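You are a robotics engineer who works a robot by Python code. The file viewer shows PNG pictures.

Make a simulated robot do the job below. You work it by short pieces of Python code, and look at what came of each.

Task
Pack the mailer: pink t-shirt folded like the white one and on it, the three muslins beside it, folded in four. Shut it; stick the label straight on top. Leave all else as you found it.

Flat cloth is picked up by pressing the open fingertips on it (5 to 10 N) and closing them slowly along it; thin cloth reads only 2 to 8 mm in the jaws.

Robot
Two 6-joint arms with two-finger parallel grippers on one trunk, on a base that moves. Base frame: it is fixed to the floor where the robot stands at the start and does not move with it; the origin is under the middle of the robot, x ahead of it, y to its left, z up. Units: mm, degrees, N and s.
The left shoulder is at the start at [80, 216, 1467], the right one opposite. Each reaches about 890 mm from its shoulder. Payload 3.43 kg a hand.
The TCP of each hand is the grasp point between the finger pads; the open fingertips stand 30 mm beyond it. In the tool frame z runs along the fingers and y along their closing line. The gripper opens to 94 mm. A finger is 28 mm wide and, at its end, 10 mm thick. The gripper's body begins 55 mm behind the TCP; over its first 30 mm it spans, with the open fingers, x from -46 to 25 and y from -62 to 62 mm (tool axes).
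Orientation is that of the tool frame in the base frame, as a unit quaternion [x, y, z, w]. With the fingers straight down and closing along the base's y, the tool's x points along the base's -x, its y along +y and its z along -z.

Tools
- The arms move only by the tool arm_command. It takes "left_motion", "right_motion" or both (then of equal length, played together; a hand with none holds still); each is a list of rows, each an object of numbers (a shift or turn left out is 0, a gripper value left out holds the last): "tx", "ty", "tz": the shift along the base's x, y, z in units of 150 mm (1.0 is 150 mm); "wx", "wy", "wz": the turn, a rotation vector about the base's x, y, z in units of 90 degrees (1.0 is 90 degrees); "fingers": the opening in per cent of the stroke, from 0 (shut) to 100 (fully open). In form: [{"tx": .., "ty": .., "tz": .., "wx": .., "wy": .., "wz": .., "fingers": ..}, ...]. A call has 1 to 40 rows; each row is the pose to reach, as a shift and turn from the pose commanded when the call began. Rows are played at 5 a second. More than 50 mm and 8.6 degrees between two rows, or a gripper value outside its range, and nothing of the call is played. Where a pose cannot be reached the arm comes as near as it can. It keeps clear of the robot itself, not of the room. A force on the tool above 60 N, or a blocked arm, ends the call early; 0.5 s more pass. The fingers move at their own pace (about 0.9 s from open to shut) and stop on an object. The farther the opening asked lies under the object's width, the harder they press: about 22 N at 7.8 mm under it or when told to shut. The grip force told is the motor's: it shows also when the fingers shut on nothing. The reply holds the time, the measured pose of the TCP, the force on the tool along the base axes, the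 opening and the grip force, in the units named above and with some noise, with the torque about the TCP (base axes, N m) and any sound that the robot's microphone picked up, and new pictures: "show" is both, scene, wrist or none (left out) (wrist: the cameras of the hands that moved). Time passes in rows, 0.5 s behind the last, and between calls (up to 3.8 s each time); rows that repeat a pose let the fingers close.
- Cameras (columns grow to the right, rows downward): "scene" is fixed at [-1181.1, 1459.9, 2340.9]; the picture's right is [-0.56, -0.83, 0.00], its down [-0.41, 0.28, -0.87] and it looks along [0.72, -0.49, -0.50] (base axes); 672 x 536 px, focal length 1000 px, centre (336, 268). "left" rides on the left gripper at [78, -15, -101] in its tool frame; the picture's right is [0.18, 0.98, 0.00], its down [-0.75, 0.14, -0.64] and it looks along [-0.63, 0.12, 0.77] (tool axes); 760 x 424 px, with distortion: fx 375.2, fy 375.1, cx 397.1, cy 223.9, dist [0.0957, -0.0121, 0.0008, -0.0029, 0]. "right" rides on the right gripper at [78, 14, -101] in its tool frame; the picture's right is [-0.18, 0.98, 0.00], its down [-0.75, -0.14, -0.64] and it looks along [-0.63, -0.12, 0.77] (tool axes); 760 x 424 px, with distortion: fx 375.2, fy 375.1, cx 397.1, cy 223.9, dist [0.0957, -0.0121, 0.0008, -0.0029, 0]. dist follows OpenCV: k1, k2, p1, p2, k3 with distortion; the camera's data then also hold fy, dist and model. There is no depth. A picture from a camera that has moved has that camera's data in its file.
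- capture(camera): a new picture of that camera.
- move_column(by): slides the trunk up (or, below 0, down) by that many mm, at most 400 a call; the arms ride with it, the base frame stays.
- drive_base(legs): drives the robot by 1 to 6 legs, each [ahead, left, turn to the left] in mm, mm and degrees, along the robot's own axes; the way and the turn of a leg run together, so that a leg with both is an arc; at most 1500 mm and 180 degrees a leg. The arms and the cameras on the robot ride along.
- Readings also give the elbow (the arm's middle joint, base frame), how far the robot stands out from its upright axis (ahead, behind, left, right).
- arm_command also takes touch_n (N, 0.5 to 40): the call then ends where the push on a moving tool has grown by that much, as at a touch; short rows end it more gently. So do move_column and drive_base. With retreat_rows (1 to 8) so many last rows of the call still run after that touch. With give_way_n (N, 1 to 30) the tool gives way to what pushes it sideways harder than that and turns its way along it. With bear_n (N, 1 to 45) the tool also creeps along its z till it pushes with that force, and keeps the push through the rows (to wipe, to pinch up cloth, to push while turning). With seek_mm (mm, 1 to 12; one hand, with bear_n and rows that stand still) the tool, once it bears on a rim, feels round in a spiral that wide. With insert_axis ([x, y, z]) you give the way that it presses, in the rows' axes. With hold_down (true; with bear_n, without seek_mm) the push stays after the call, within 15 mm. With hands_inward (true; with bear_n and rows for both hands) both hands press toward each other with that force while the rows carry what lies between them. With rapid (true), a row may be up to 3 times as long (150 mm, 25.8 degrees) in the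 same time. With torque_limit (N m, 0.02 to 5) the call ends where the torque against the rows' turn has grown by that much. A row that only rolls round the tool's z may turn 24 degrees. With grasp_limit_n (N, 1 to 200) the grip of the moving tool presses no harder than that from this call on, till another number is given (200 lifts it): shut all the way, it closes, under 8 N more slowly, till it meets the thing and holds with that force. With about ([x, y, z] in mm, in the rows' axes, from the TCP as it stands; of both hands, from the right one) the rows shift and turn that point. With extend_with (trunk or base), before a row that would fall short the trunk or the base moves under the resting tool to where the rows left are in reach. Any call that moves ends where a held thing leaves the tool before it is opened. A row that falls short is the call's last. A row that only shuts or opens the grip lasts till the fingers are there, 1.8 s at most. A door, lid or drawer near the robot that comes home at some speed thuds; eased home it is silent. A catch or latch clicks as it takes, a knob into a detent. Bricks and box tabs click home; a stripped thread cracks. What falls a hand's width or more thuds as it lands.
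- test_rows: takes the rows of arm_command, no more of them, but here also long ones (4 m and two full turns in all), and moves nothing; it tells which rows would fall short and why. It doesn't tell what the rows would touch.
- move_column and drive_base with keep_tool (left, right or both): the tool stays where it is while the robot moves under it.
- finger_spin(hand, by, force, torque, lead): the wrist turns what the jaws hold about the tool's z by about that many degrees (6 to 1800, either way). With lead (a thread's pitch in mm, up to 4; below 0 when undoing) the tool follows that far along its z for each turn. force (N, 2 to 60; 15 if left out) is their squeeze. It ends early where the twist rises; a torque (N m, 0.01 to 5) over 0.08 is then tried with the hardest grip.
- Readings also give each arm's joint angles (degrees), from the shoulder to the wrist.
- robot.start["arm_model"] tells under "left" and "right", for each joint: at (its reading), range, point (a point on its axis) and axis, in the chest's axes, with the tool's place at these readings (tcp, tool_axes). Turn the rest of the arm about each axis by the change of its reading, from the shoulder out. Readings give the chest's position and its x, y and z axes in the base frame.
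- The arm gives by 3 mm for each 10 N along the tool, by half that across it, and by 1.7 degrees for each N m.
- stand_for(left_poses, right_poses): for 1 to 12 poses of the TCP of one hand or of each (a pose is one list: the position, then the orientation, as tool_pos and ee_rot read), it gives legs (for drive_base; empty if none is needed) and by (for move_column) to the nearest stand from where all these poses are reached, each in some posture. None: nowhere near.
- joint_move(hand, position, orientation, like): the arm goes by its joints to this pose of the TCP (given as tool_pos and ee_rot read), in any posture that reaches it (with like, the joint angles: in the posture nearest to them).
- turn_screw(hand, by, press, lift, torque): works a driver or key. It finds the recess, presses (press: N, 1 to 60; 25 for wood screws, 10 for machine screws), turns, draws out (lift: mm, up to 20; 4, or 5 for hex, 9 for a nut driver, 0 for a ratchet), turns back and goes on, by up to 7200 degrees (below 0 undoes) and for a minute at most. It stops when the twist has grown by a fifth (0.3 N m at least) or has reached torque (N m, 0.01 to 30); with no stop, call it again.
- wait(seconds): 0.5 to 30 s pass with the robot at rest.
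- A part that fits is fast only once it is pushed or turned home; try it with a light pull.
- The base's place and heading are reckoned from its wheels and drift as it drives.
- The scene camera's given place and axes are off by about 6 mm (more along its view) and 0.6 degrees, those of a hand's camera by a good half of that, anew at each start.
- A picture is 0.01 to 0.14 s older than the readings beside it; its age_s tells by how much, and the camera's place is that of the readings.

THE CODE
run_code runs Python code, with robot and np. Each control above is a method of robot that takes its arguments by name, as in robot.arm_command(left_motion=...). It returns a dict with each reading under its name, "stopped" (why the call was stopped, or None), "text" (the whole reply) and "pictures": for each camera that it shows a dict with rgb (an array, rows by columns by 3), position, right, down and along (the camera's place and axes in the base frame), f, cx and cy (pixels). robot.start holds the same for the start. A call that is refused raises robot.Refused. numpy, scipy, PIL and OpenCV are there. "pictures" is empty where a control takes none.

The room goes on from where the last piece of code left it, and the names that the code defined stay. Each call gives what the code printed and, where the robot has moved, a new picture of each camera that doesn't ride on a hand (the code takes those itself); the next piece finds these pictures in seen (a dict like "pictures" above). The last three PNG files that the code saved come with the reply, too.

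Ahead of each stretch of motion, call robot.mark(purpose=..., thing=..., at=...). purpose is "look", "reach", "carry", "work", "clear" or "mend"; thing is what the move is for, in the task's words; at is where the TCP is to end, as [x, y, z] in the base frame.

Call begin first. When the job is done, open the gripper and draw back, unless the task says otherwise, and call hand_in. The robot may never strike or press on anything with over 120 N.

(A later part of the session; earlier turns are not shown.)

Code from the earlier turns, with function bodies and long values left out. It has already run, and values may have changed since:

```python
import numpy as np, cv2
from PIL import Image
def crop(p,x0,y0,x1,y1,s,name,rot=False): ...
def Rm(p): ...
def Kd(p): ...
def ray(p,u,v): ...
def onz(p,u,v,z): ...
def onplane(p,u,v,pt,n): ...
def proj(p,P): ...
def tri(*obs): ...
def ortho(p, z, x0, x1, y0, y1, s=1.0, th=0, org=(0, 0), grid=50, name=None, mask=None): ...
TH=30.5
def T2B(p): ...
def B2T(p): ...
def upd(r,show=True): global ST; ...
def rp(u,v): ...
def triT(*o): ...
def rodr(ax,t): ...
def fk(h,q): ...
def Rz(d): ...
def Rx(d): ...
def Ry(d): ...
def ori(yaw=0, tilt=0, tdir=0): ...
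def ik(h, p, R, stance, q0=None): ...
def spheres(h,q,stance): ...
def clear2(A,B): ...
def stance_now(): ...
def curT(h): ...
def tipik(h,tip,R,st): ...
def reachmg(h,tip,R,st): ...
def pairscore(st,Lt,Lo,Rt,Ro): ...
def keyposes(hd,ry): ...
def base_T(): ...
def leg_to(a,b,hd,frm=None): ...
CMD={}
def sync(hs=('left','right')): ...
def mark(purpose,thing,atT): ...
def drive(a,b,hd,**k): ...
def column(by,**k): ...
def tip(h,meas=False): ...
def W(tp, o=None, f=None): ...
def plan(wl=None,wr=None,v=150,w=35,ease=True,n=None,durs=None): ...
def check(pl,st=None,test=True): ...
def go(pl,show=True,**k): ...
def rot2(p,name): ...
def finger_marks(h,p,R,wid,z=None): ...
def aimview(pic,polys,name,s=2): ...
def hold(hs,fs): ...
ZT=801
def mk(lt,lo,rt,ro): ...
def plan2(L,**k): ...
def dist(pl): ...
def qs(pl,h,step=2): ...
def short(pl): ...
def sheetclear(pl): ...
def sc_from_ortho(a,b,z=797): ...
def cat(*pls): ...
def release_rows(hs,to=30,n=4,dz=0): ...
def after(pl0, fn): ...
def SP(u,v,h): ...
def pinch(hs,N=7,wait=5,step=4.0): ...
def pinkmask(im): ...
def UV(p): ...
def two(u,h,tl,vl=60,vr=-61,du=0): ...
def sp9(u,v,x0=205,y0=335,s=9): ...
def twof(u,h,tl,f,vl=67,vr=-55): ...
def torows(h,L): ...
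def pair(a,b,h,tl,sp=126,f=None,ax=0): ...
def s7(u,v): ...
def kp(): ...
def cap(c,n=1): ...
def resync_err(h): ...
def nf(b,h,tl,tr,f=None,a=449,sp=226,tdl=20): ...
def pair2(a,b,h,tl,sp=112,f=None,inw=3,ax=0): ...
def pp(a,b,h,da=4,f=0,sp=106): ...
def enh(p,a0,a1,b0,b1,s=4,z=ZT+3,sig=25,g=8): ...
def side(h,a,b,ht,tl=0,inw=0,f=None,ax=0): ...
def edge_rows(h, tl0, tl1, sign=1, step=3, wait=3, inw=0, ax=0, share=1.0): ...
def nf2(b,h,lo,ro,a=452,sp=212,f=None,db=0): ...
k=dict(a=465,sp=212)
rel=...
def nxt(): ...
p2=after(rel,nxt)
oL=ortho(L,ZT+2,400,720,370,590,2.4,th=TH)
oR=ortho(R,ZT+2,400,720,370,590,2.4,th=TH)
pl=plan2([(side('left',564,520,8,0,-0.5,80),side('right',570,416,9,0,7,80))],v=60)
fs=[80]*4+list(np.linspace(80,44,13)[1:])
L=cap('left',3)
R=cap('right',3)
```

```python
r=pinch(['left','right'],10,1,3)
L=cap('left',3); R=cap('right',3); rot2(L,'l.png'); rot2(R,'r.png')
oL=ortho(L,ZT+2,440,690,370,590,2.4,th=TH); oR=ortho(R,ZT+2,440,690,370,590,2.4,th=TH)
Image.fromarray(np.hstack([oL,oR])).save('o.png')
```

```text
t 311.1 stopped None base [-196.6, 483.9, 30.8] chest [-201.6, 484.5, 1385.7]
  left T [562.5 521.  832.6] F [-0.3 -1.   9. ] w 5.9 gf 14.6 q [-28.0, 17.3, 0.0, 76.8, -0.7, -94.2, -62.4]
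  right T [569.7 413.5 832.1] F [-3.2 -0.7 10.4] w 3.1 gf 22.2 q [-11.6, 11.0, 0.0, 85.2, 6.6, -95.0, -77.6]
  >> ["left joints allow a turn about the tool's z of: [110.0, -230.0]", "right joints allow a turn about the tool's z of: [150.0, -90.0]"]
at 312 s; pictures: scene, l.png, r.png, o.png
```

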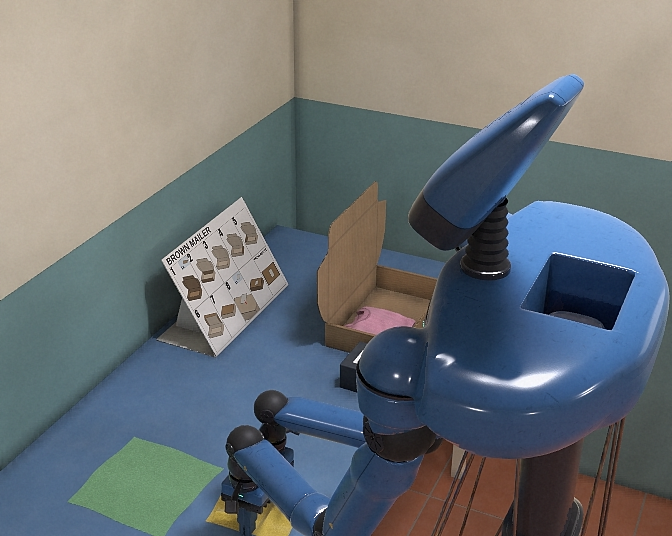

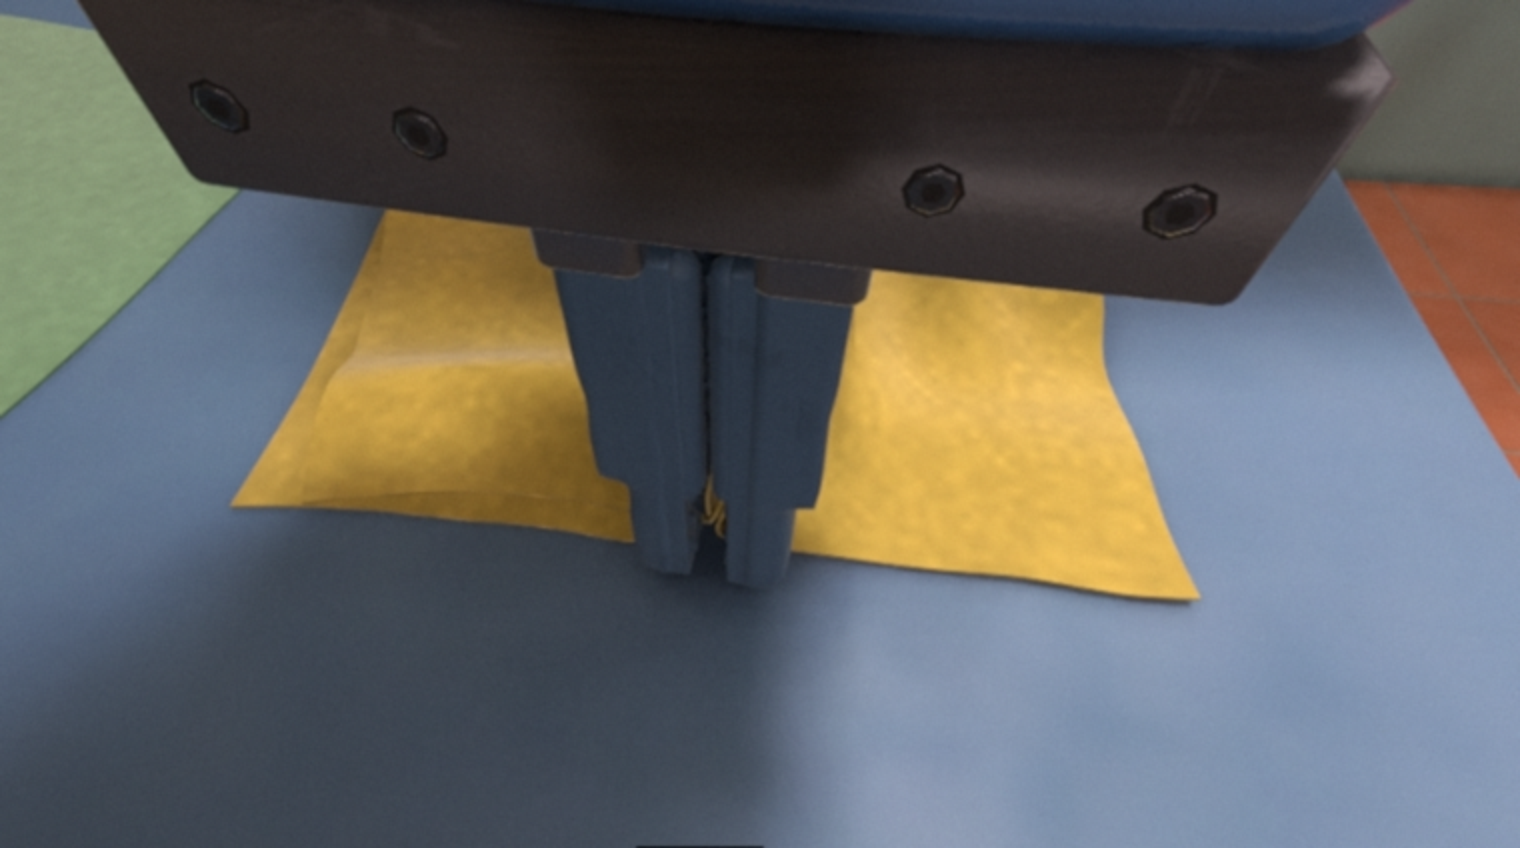

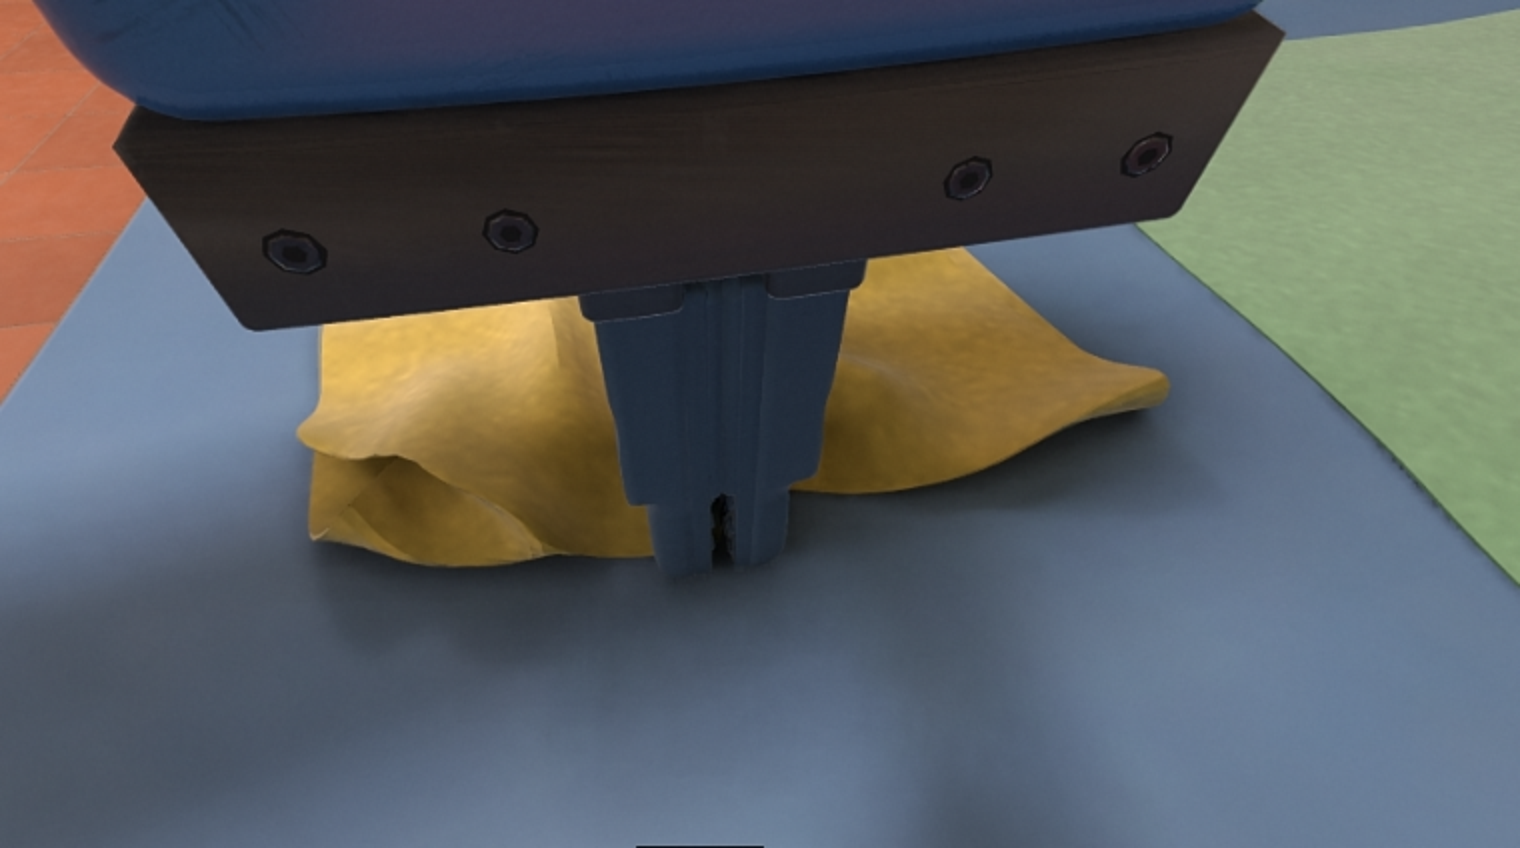

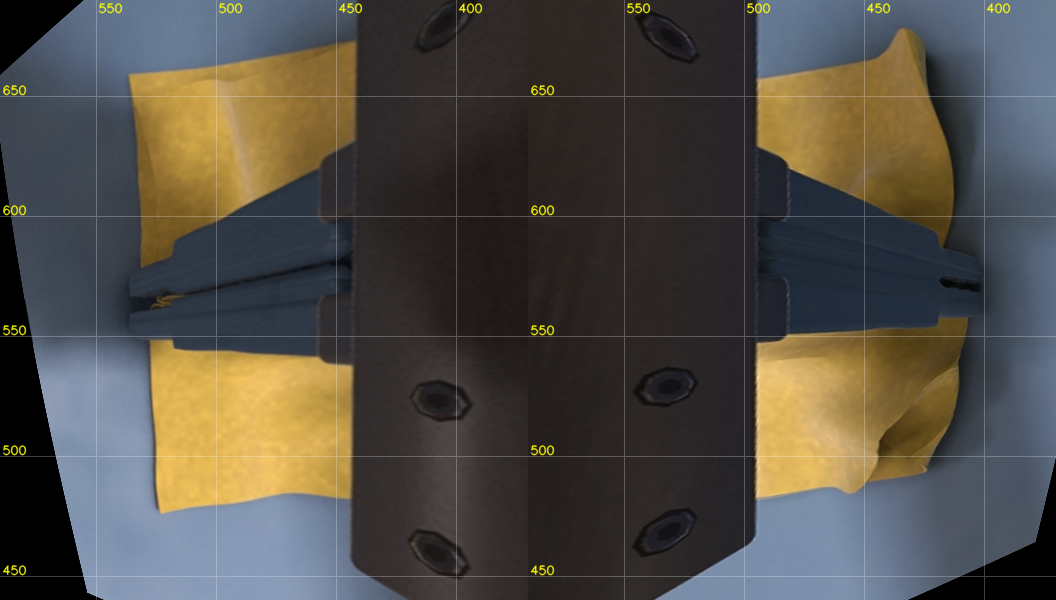

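```python
def pq(a,b,h,tl,f=None,sp=104,da=4,il=1,ir=6): return side('left',a,b+sp/2,h,tl,il,f),side('right',a+da,b-sp/2,h,tl,ir,f)
pl=plan2([pq(564,468,40,2,da=6),pq(572,468,110,12,sp=105),pq(590,468,182,24,sp=105,il=2,ir=4)],v=90,w=25); check(pl)
mark('work','yellow muslin',[578,520,ZT+209]); r=go(pl)
L=cap('left',1); R=cap('right',1); rot2(L,'l.png'); rot2(R,'r.png')
```

```text
left N 12 min margin 11 at 7 max step 16.9 2.8
right N 12 min margin 11 at 7 max step 17.1 2.8
min arm clearance 19 at 0
every row is in reach
t 314.8 stopped None base [-196.6, 483.9, 30.8] chest [-199.5, 485.4, 1385.7]
  left T [ 578.7  521.7 1006.5] F [ 2.3 -3.1  1.2] w 3.1 gf 22.5 q [-31.3, 13.4, 0.0, 111.8, -10.9, -103.8, -63.3]
  right T [ 582.3  413.1 1005.2] F [-0.2  1.   1.1] w 2.8 gf 22.3 q [-15.3, 7.0, 0.0, 120.0, -2.3, -102.7, -76.2]
  >> ["left joints allow a turn about the tool's z of: [100.0, -230.0]", "right joints allow a turn about the tool's z of: [240.0, -90.0]"]
at 315 s; pictures: scene, l.png, r.png
```

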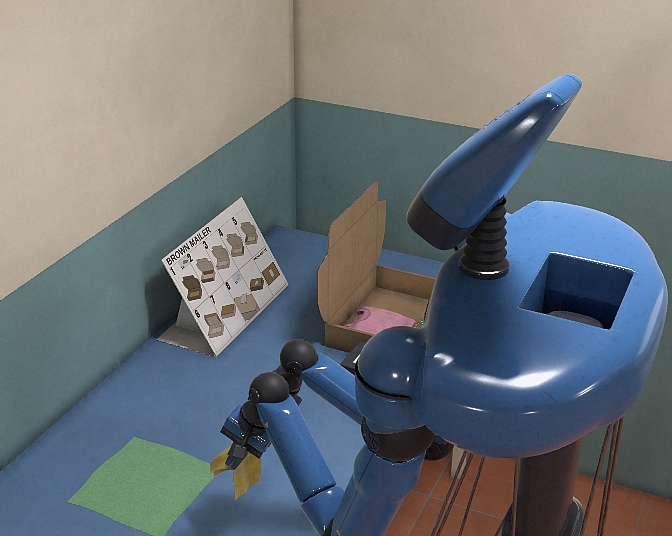

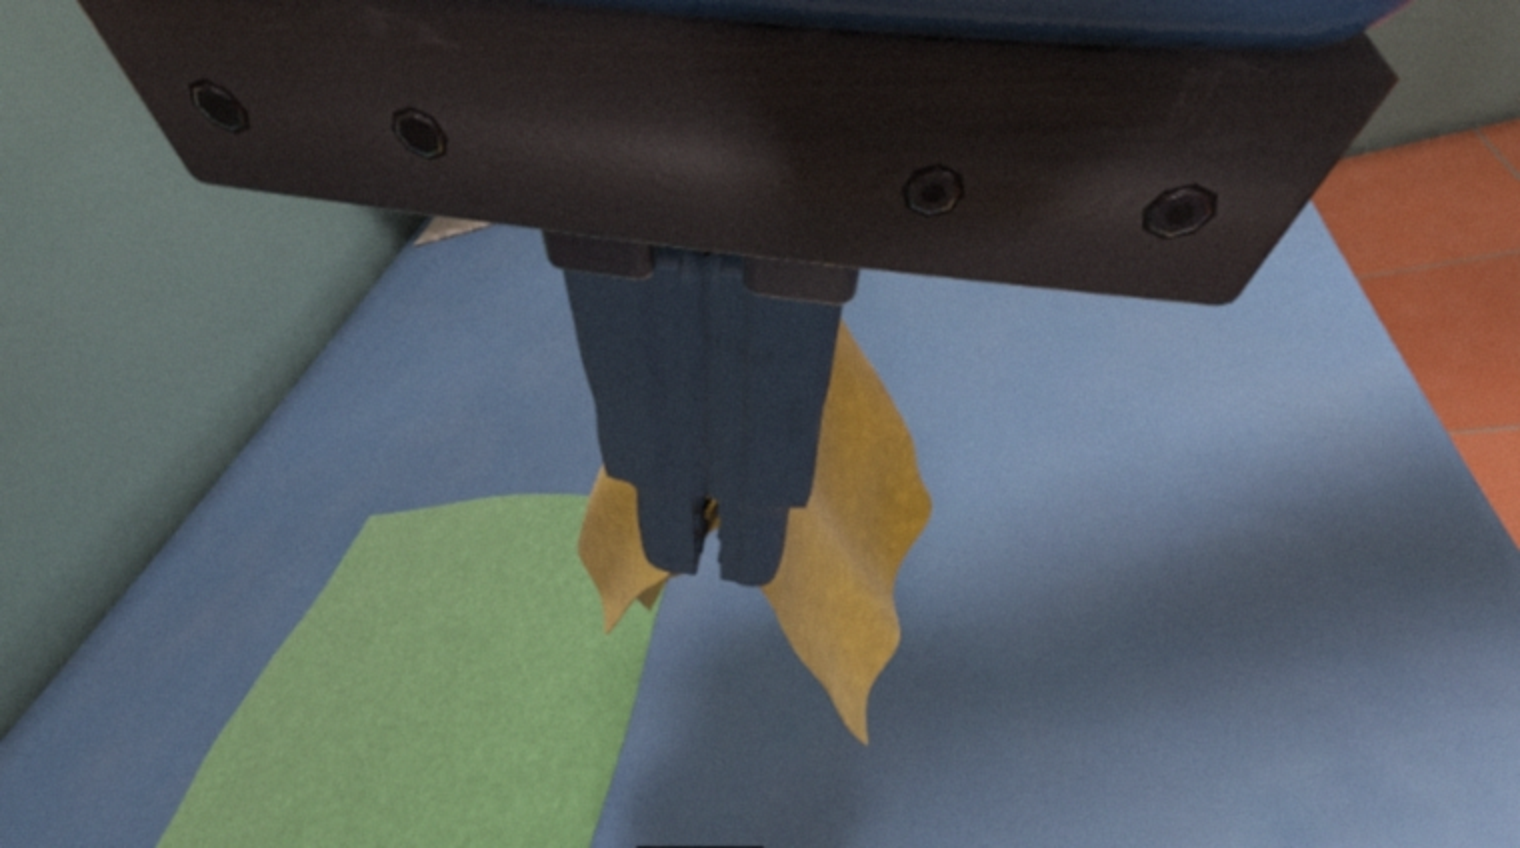

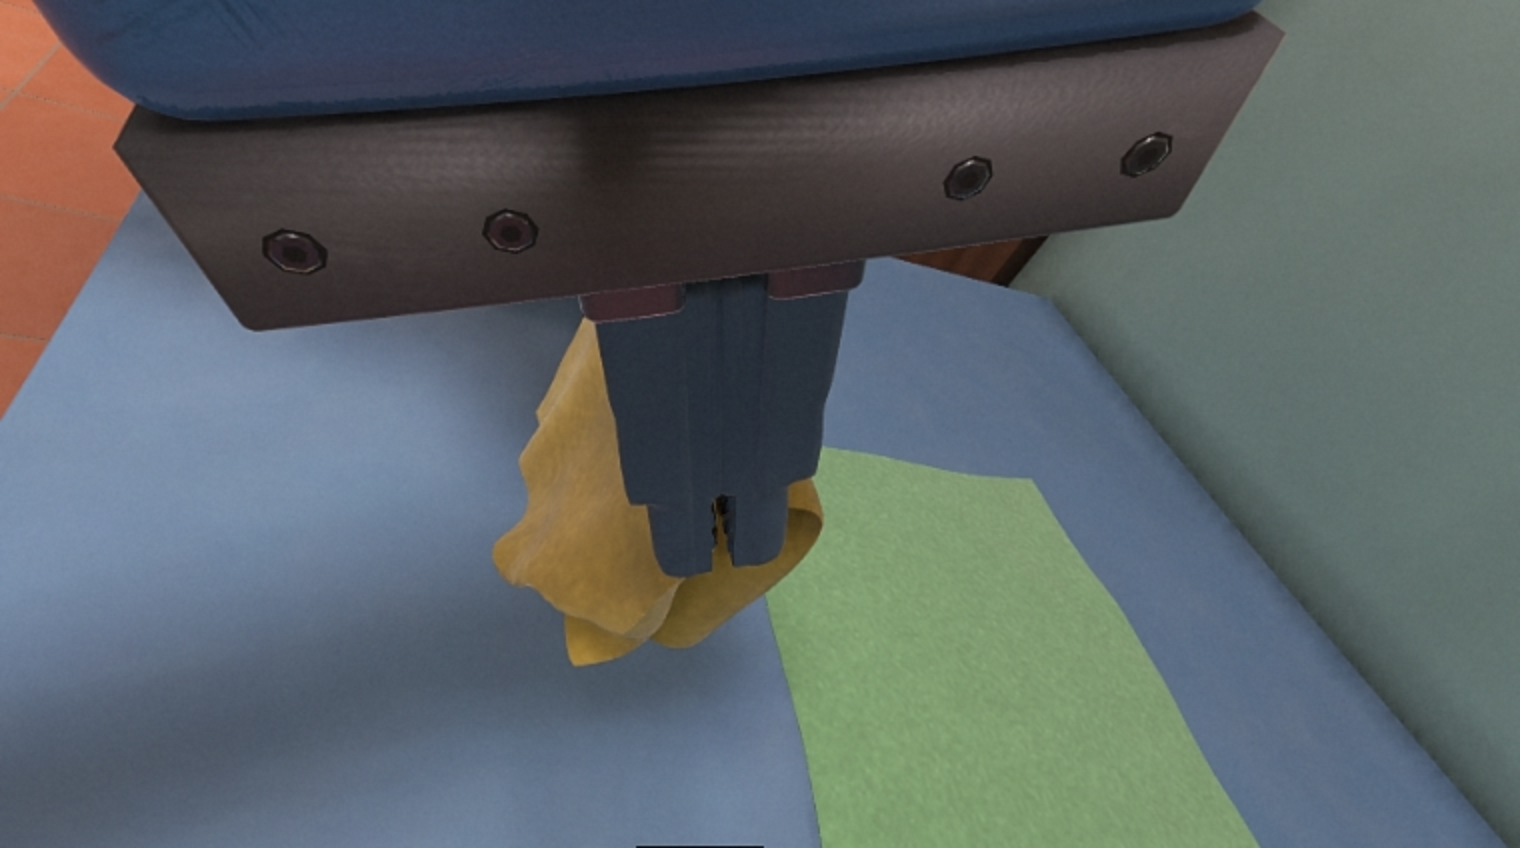

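```python
def onb(p,u,v,b):
    o,r=ray(p,*rp(u,v)); o=B2T(o); r=Rz(-TH)@r; return o+r*(b-o[1])/r[1]
def ona(p,u,v,a):
    o,r=ray(p,*rp(u,v)); o=B2T(o); r=Rz(-TH)@r; return o+r*(a-o[0])/r[0]
def onh(p,u,v,z): return B2T(onz(p,*rp(u,v),z))
print(tip('left',True),[onb(L,u,v,527) for u,v in((867,744),(607,633),(650,610))])
print(tip('right',True),[onb(R,u,v,420) for u,v in((575,665),(495,555),(690,645))])
mark('carry','yellow muslin',[580,-375,ZT+209])
r=drive(78,-378,0)
L=cap('left',2); R=cap('right',2); rot2(L,'l.png'); rot2(R,'r.png')
```

```text
[590.6 520.9 979. ] [array([589.2, 527. , 875.7]), array([638.5, 527. , 939.9]), array([620. , 527. , 951.1])]
[594.5 415.2 977.9] [array([588.2, 420. , 901.8]), array([558.3, 420. , 948.8]), array([616.6, 420. , 913.1])]
t 320.4 stopped None base [242.6, -279.2, 29.4] chest [241.8, -280.7, 1385.7]
  left T [ 569.7 -371.7 1005.8] F [ 2.4 -2.7 -0.4] w 3.1 gf 21.9 q [-31.3, 13.3, 0.0, 111.8, -10.9, -103.7, -63.2]
  right T [ 571.4 -480.4 1004.5] F [-1.1  1.9  0.1] w 2.8 gf 21.8 q [-15.3, 7.0, 0.0, 119.9, -2.3, -102.6, -76.3]
base T [  67.3 -363.7   -1.1]
at 321 s; pictures: scene, l.png, r.png
```

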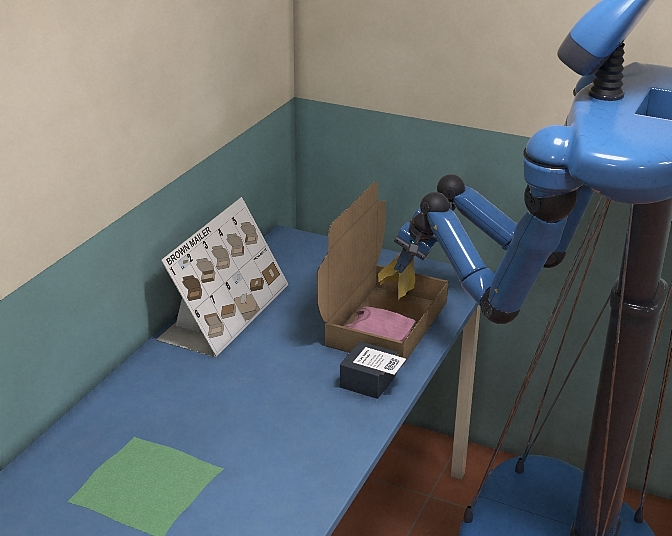

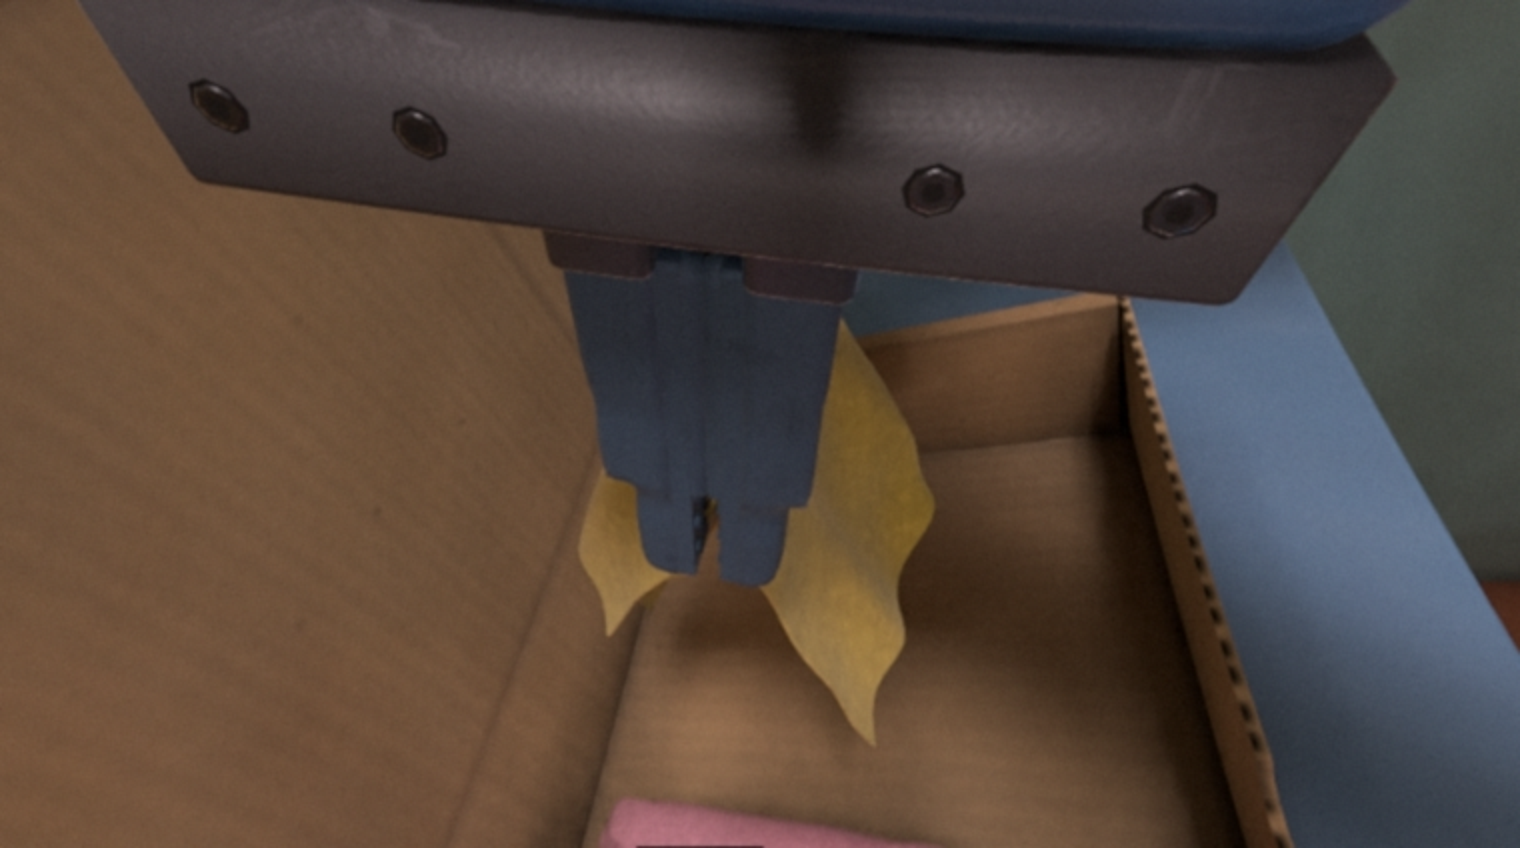

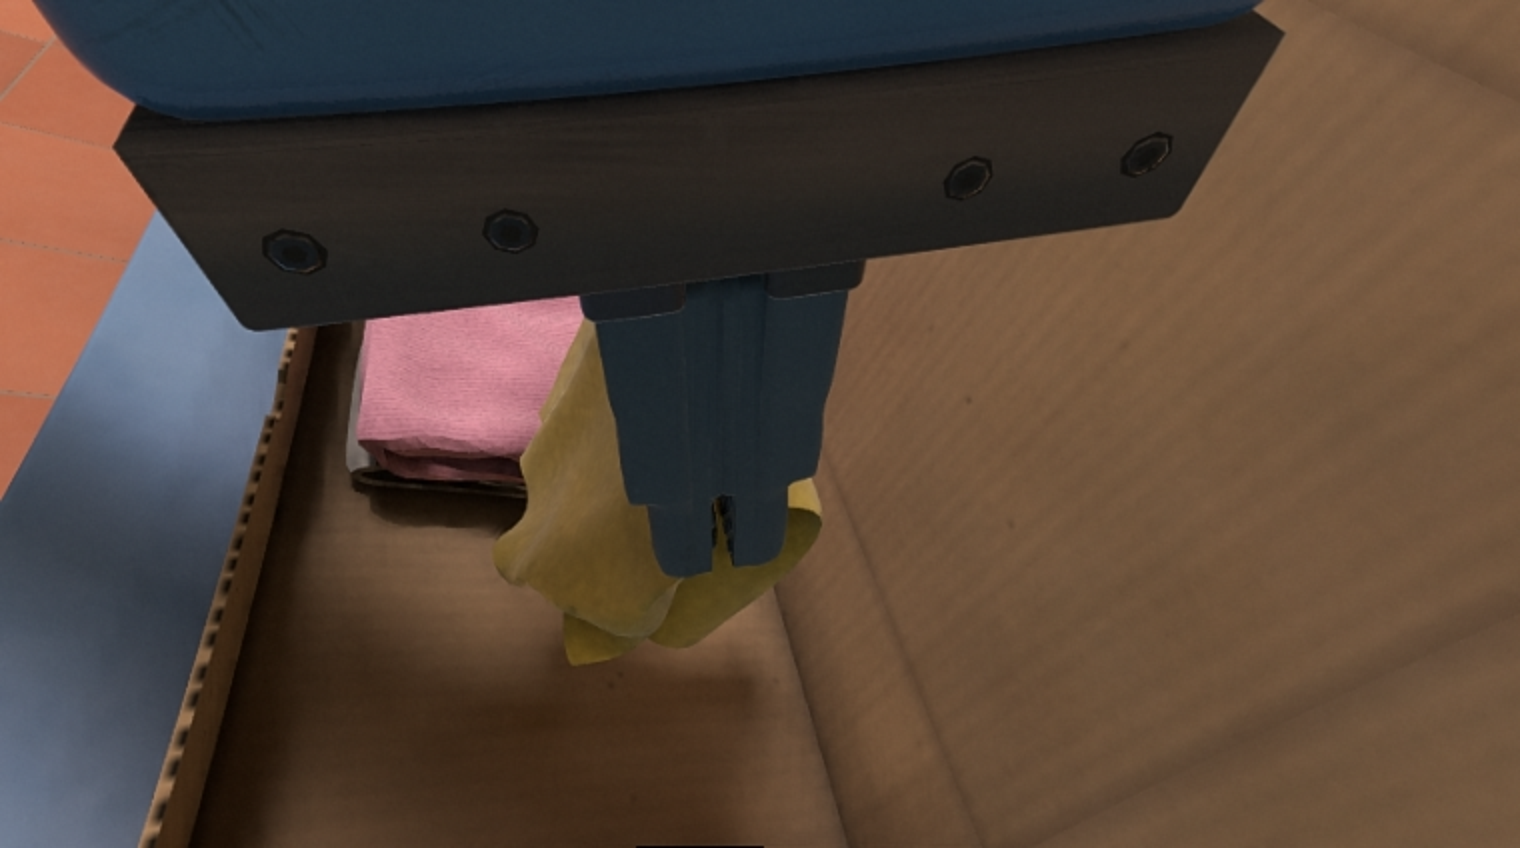

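```python
FL=804
print('L fr top',onh(L,1123,300,868),'front top',onh(L,1278,820,868),'right foot',onh(L,1120,436,FL),onh(L,925,452,FL),'right top',onh(L,1000,325,868),'back foot',onh(L,640,610,FL),onh(L,585,845,FL),'pink',onh(L,625,800,825))
print('R front top',onh(R,152,845,868),onh(R,292,335,868),'back foot',onh(R,778,590,FL),onh(R,848,845,FL),'white',onh(R,355,485,806),onh(R,520,497,806),'front foot',onh(R,192,845,FL))
S=cap('scene',4); crop(S,300,200,480,400,5,'s.png')
for h in('left','right'):
    t=tip(h,True); print(h,t,proj(S,T2B(t)[None]))
```

```text
L fr top [ 492.2 -536.2  868. ] front top [ 491.1 -357.1  868. ] right foot [ 498.4 -522.3  804. ] [ 579.  -524.9  804. ] right top [ 535.6 -534.3  868. ] back foot [ 715.4 -446.6  804. ] [ 711.3 -348.9  804. ] pink [ 685.  -359.3  825. ]
R front top [ 494.  -491.3  868. ] [ 491.5 -323.3  868. ] back foot [ 712.1 -384.6  804. ] [ 710.5 -494.3  804. ] white [ 519.1 -341.6  806. ] [ 586.6 -341.5  806. ] front foot [ 495.5 -471.1  804. ]
left [ 581.6 -372.7  978.3] [[399.6 263.9]]
right [ 583.7 -478.5  977.2] [[413.  247.3]]
at 321 s; pictures: s.png
```

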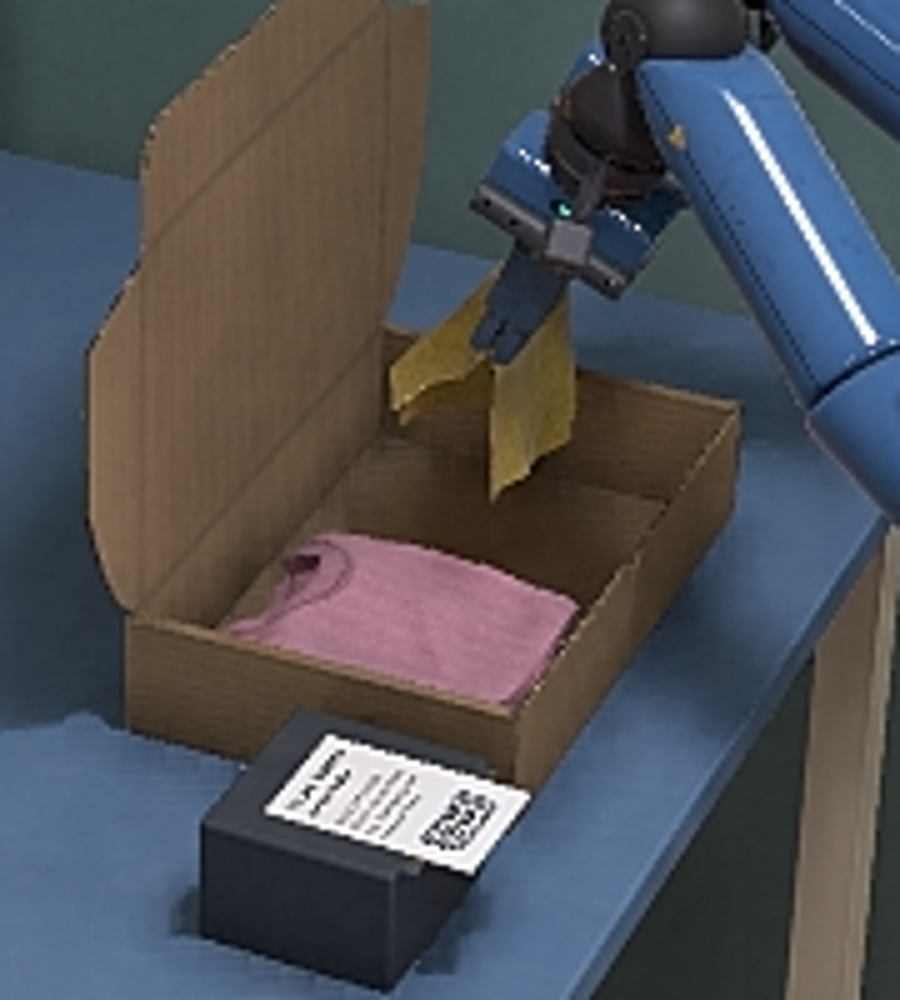

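```python
k=dict(sp=105,da=2,il=2,ir=4); B=-437
A=[pq(630,-432,168,25,**k),pq(664,B,136,25,**k),pq(668,B,112,24,**k),pq(646,B,88,21,**k),pq(615,B,64,17,**k),pq(588,B,32,13,**k),pq(568,B,14,10,**k)]
pl=plan2(A,durs=[.55,.5,.35,.45,.5,.55,.5]); check(pl)
mark('carry','yellow muslin',[563,B+52,ZT+43]); r=go(pl)
L=cap('left',2); R=cap('right',2); rot2(L,'l.png'); rot2(R,'r.png')
```

```text
left N 19 min margin 12 at 0 max step 20.2 1.5
right N 19 min margin 13 at 0 max step 20.2 1.5
min arm clearance 21 at 0
every row is in reach
t 324.9 stopped None base [242.4, -278.9, 29.4] chest [240.0, -279.2, 1385.8]
  left T [ 562.3 -381.8  845.2] F [ 1.7 -0.7 -0.1] w 3.1 gf 22.3 q [-29.9, 13.3, 0.0, 84.3, -3.4, -87.6, -59.2]
  right T [ 564.8 -490.2  846.6] F [-0.8  0.1  5.7] w 2.8 gf 21.9 q [-12.0, 6.1, 0.0, 93.9, 2.0, -89.1, -79.3]
  >> ["left joints allow a turn about the tool's z of: [110.0, -230.0]", "right joints allow a turn about the tool's z of: [250.0, -90.0]"]
at 325 s; pictures: scene, l.png, r.png
```

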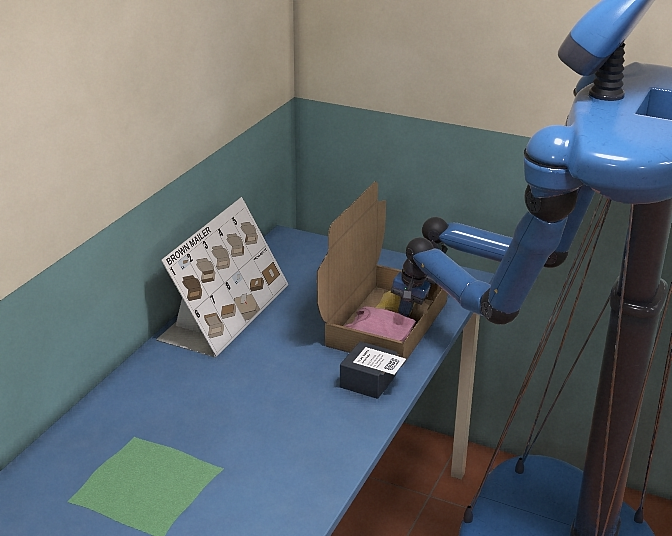

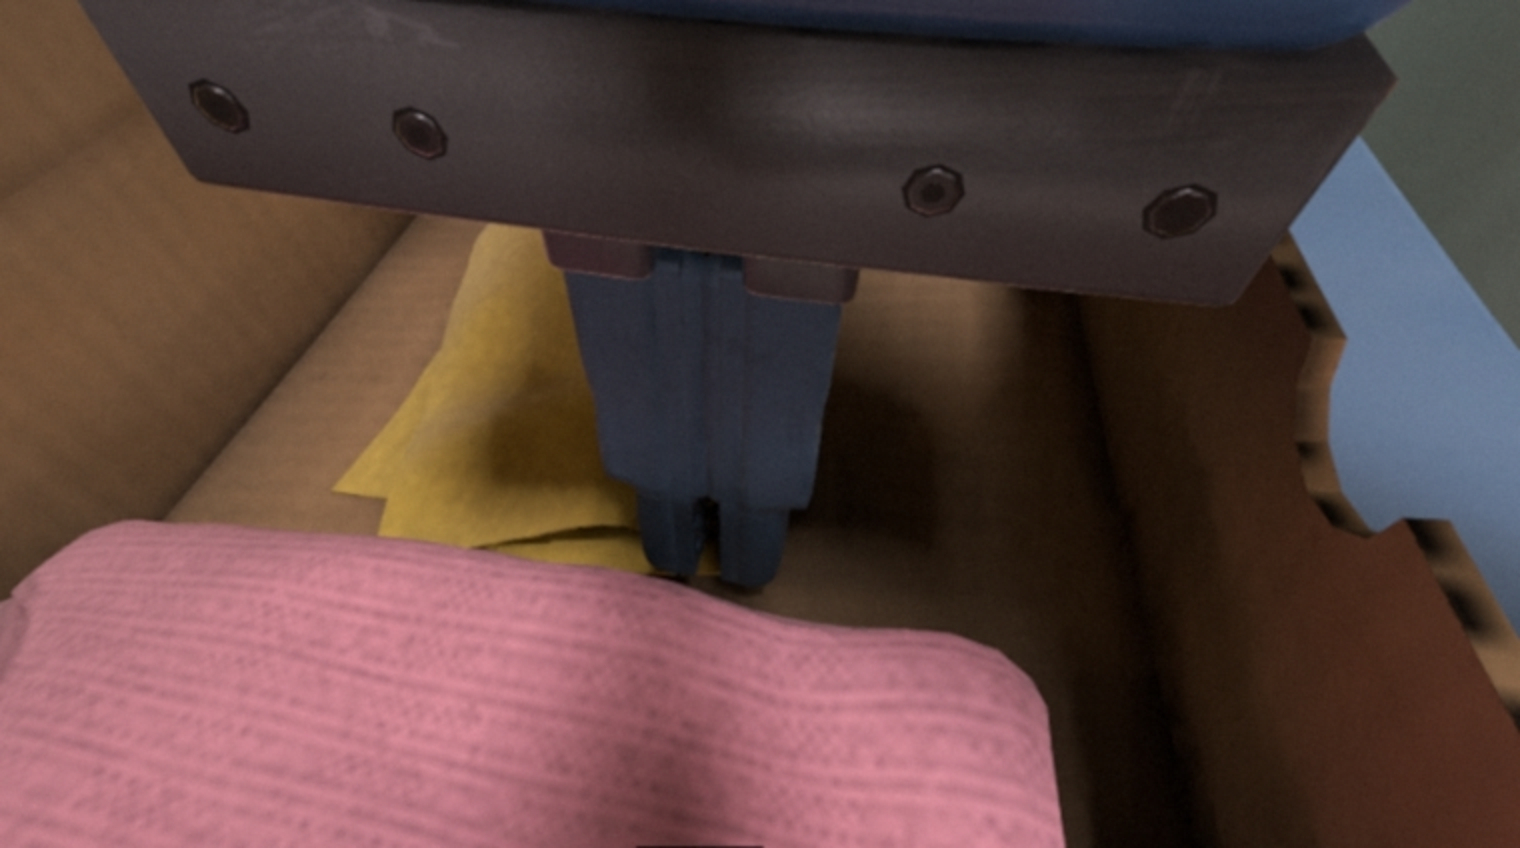

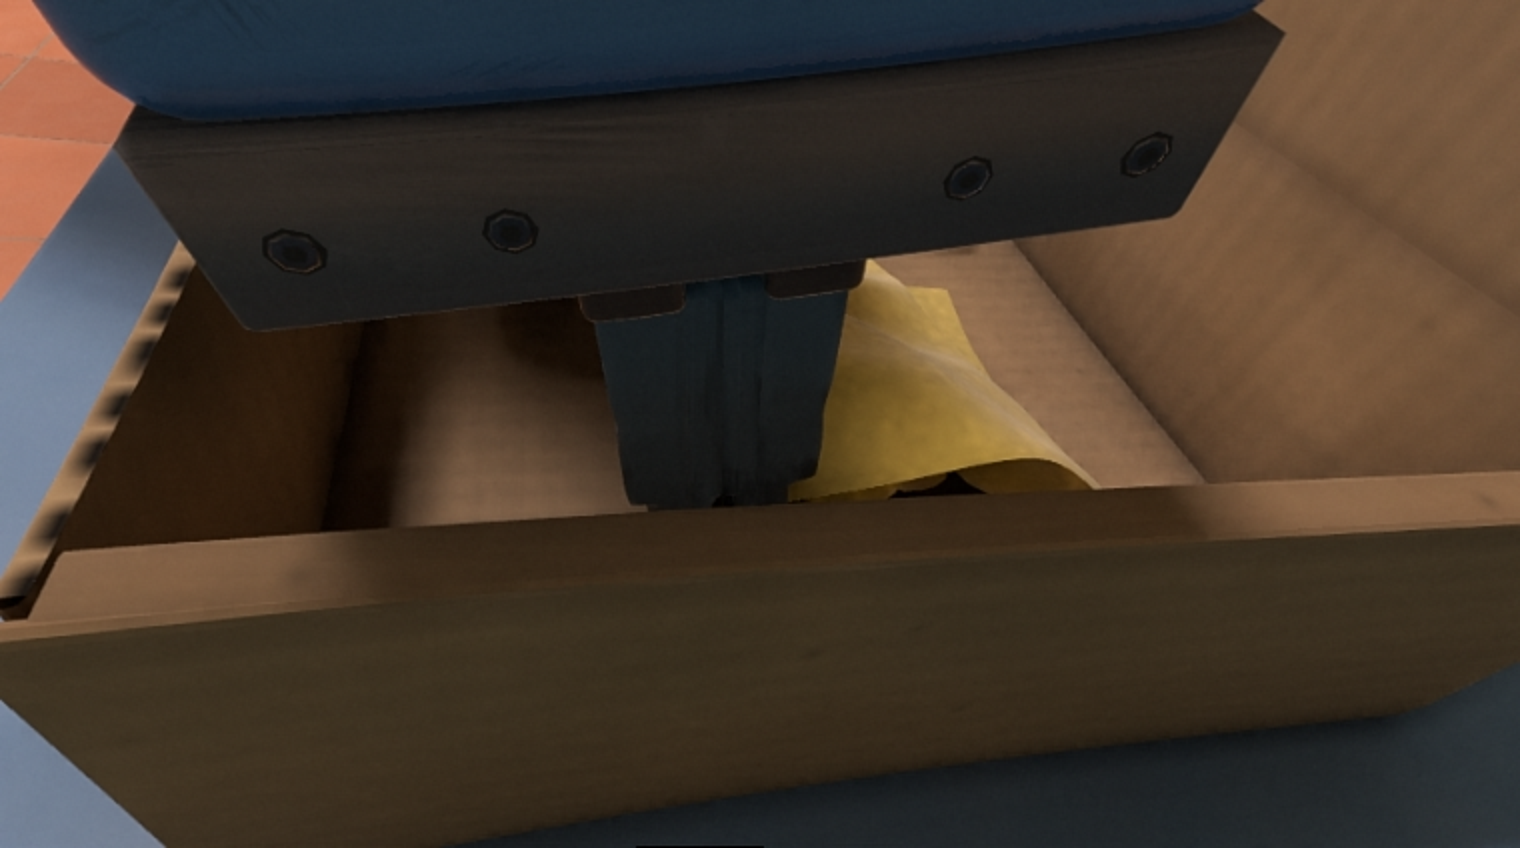

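```python
L=cap('left',6); R=cap('right',6)
def gam(p,g=.55):
    q=dict(p); q['rgb']=(255*(p['rgb']/255.)**g).astype(np.uint8); return q
x0,y0=rp(900,680); x1,y1=rp(280,200); crop(gam(L),int(x0),int(y0),int(x1),int(y1),4,'l.png',rot=True)
x0,y0=rp(1200,600); x1,y1=rp(560,220); crop(gam(R),int(x0),int(y0),int(x1),int(y1),4,'r.png',rot=True)
print(tip('left',True),tip('right',True))
for z in(804,808,812): print(z,onh(L,333,490,z),onh(R,948,290,z))
print('wall top',onh(R,65,552,868),onh(R,1500,472,868),'outer',onh(R,0,628,868),onh(R,1500,525,868),'foot',onh(R,1400,715,801),onh(R,460,845,801))
S=cap('scene',4); crop(S,330,230,470,370,6,'s.png')
```

```text
[ 567.6 -383.   815.7] [ 570.1 -488.1  817.2]
804 [ 671.7 -391.   804. ] [ 667.3 -396.2  804. ]
808 [ 667.5 -388.3  808. ] [ 663.4 -401.6  808. ]
812 [ 663.3 -385.5  812. ] [ 659.5 -407.   812. ]
wall top [ 494.4 -526.4  868. ] [ 671.9 -525.5  868. ] outer [ 492.7 -533.7  868. ] [ 662.  -534.2  868. ] foot [ 708.  -535.7  801. ] [ 524.3 -536.9  801. ]
at 325 s; pictures: l.png, r.png, s.png
```

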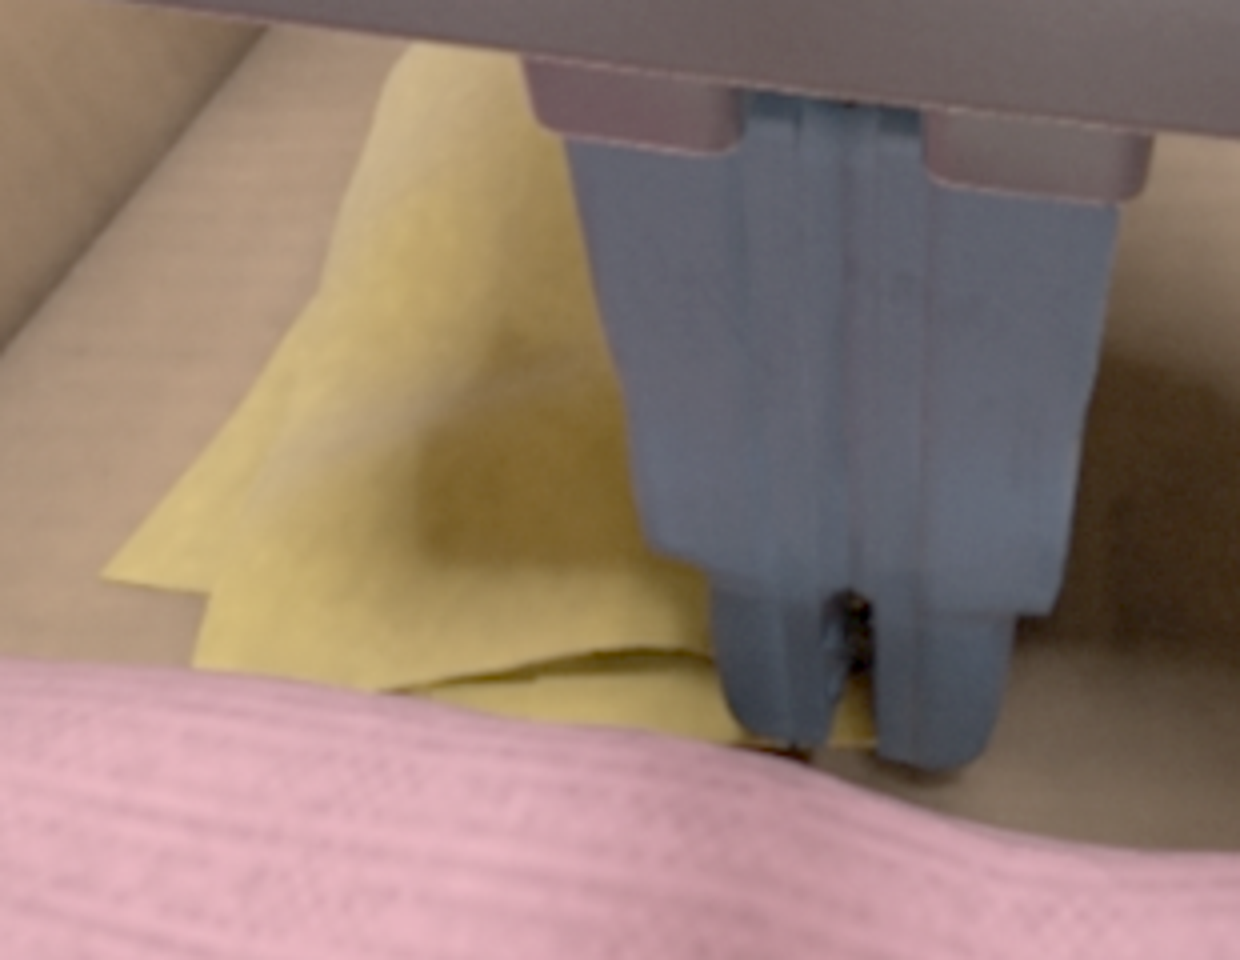

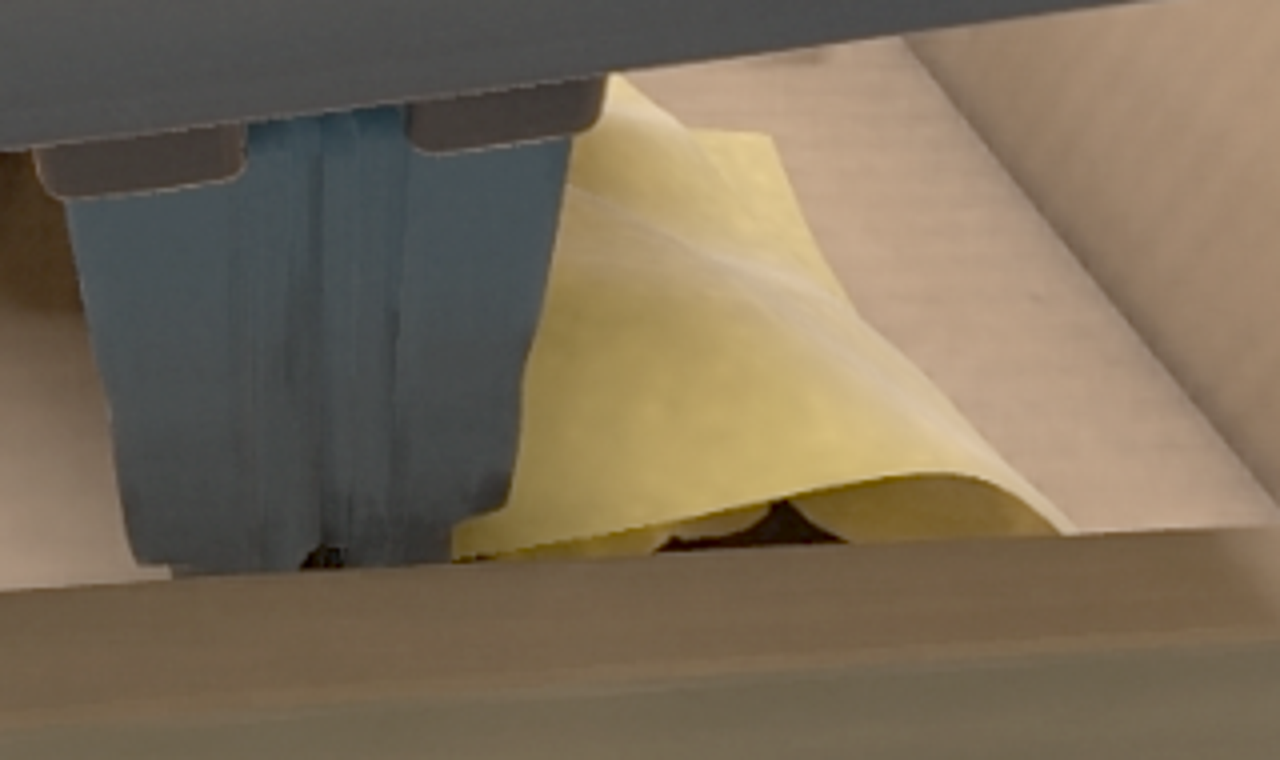

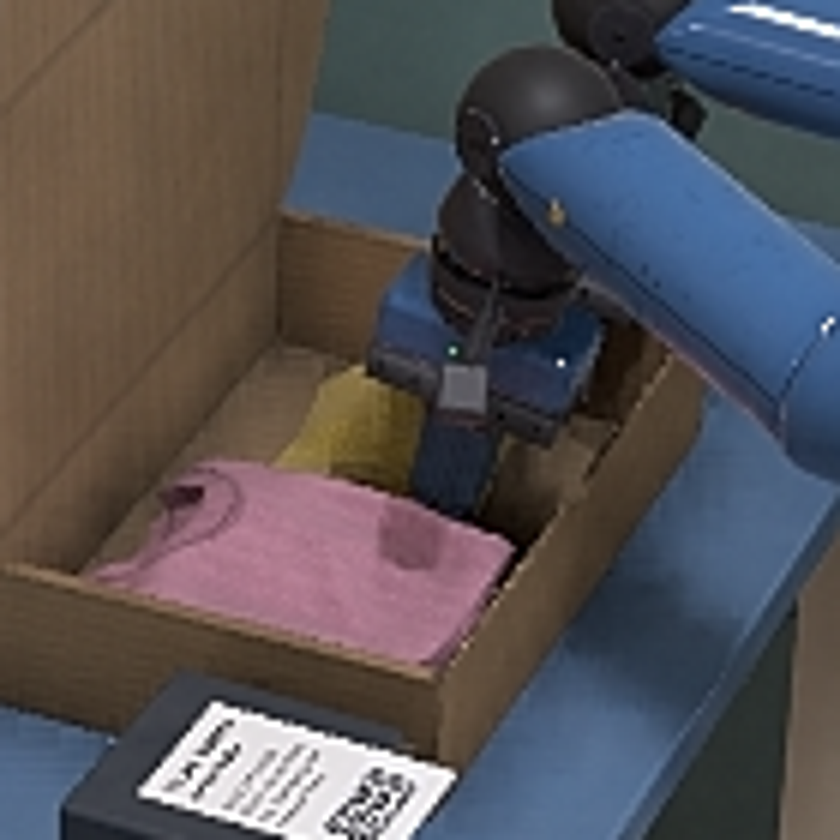

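```python
k=dict(sp=105,da=2,il=2,ir=4)
p1=plan2([pq(553,B,19,17,**k)],v=30)
A=[pq(552,B,19,17,f=12,**k),pq(548,B,20,15,f=22,**k),pq(539,B,22,10,f=22,**k),pq(534,B,50,10,f=22,**k),pq(545,B,90,14,f=30,**k),pq(575,B,135,18,f=60,**k)]
p2=after(p1,lambda:plan2(A,durs=[.5,.4,.4,.5,.45,.5])); check(cat(p1,p2))
mark('carry','yellow muslin',[545,B+52,ZT+47]); r=go(p1)
mark('clear','yellow muslin',[566,B+52,ZT+163]); r=go(p2)
L=cap('left',4); R=cap('right',4); rot2(gam(L,.7),'l.png'); rot2(gam(R,.7),'r.png')
oL=ortho(gam(L,.7),810,480,720,-540,-330,2.6,th=TH); oR=ortho(gam(R,.7),810,480,720,-540,-330,2.6,th=TH)
Image.fromarray(np.hstack([oL,oR])).save('o.png')
```

```text
left N 21 min margin 13 at 20 max step 18.9 2.3
right N 21 min margin 13 at 19 max step 18.9 2.3
min arm clearance 21 at 0
every row is in reach
t 326.3 stopped None base [242.4, -278.8, 29.4] chest [240.5, -278.8, 1385.7]
  left T [ 544.2 -381.8  848.9] F [ 1.  -0.1  0.5] w 3.1 gf 21.7 q [-33.0, 7.6, 0.0, 91.5, -7.8, -83.7, -56.3]
  right T [ 546.  -489.9  848.6] F [-1.1 -0.3  0.6] w 2.8 gf 22.3 q [-13.4, -0.5, 0.0, 101.0, 0.2, -83.0, -78.3]
  >> ["left joints allow a turn about the tool's z of: [110.0, -220.0]", "right joints allow a turn about the tool's z of: [250.0, -90.0]"]
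t 330.7 stopped None base [242.4, -278.8, 29.4] chest [240.6, -278.6, 1385.7]
  left T [ 565.7 -381.2  964.7] F [-0.4 -0.6  0.3] w 60.2 gf 0.1 q [-31.4, 13.6, 0.0, 104.6, -7.7, -101.7, -60.4]
  right T [ 568.4 -489.7  964.9] F [-1.7  0.1  0.8] w 60.2 gf 0.1 q [-12.8, 6.8, 0.0, 113.8, 0.3, -102.4, -78.9]
  >> ["left joints allow a turn about the tool's z of: [110.0, -230.0]", "right joints allow a turn about the tool's z of: [250.0, -90.0]"]
at 331 s; pictures: scene, l.png, r.png, o.png
```

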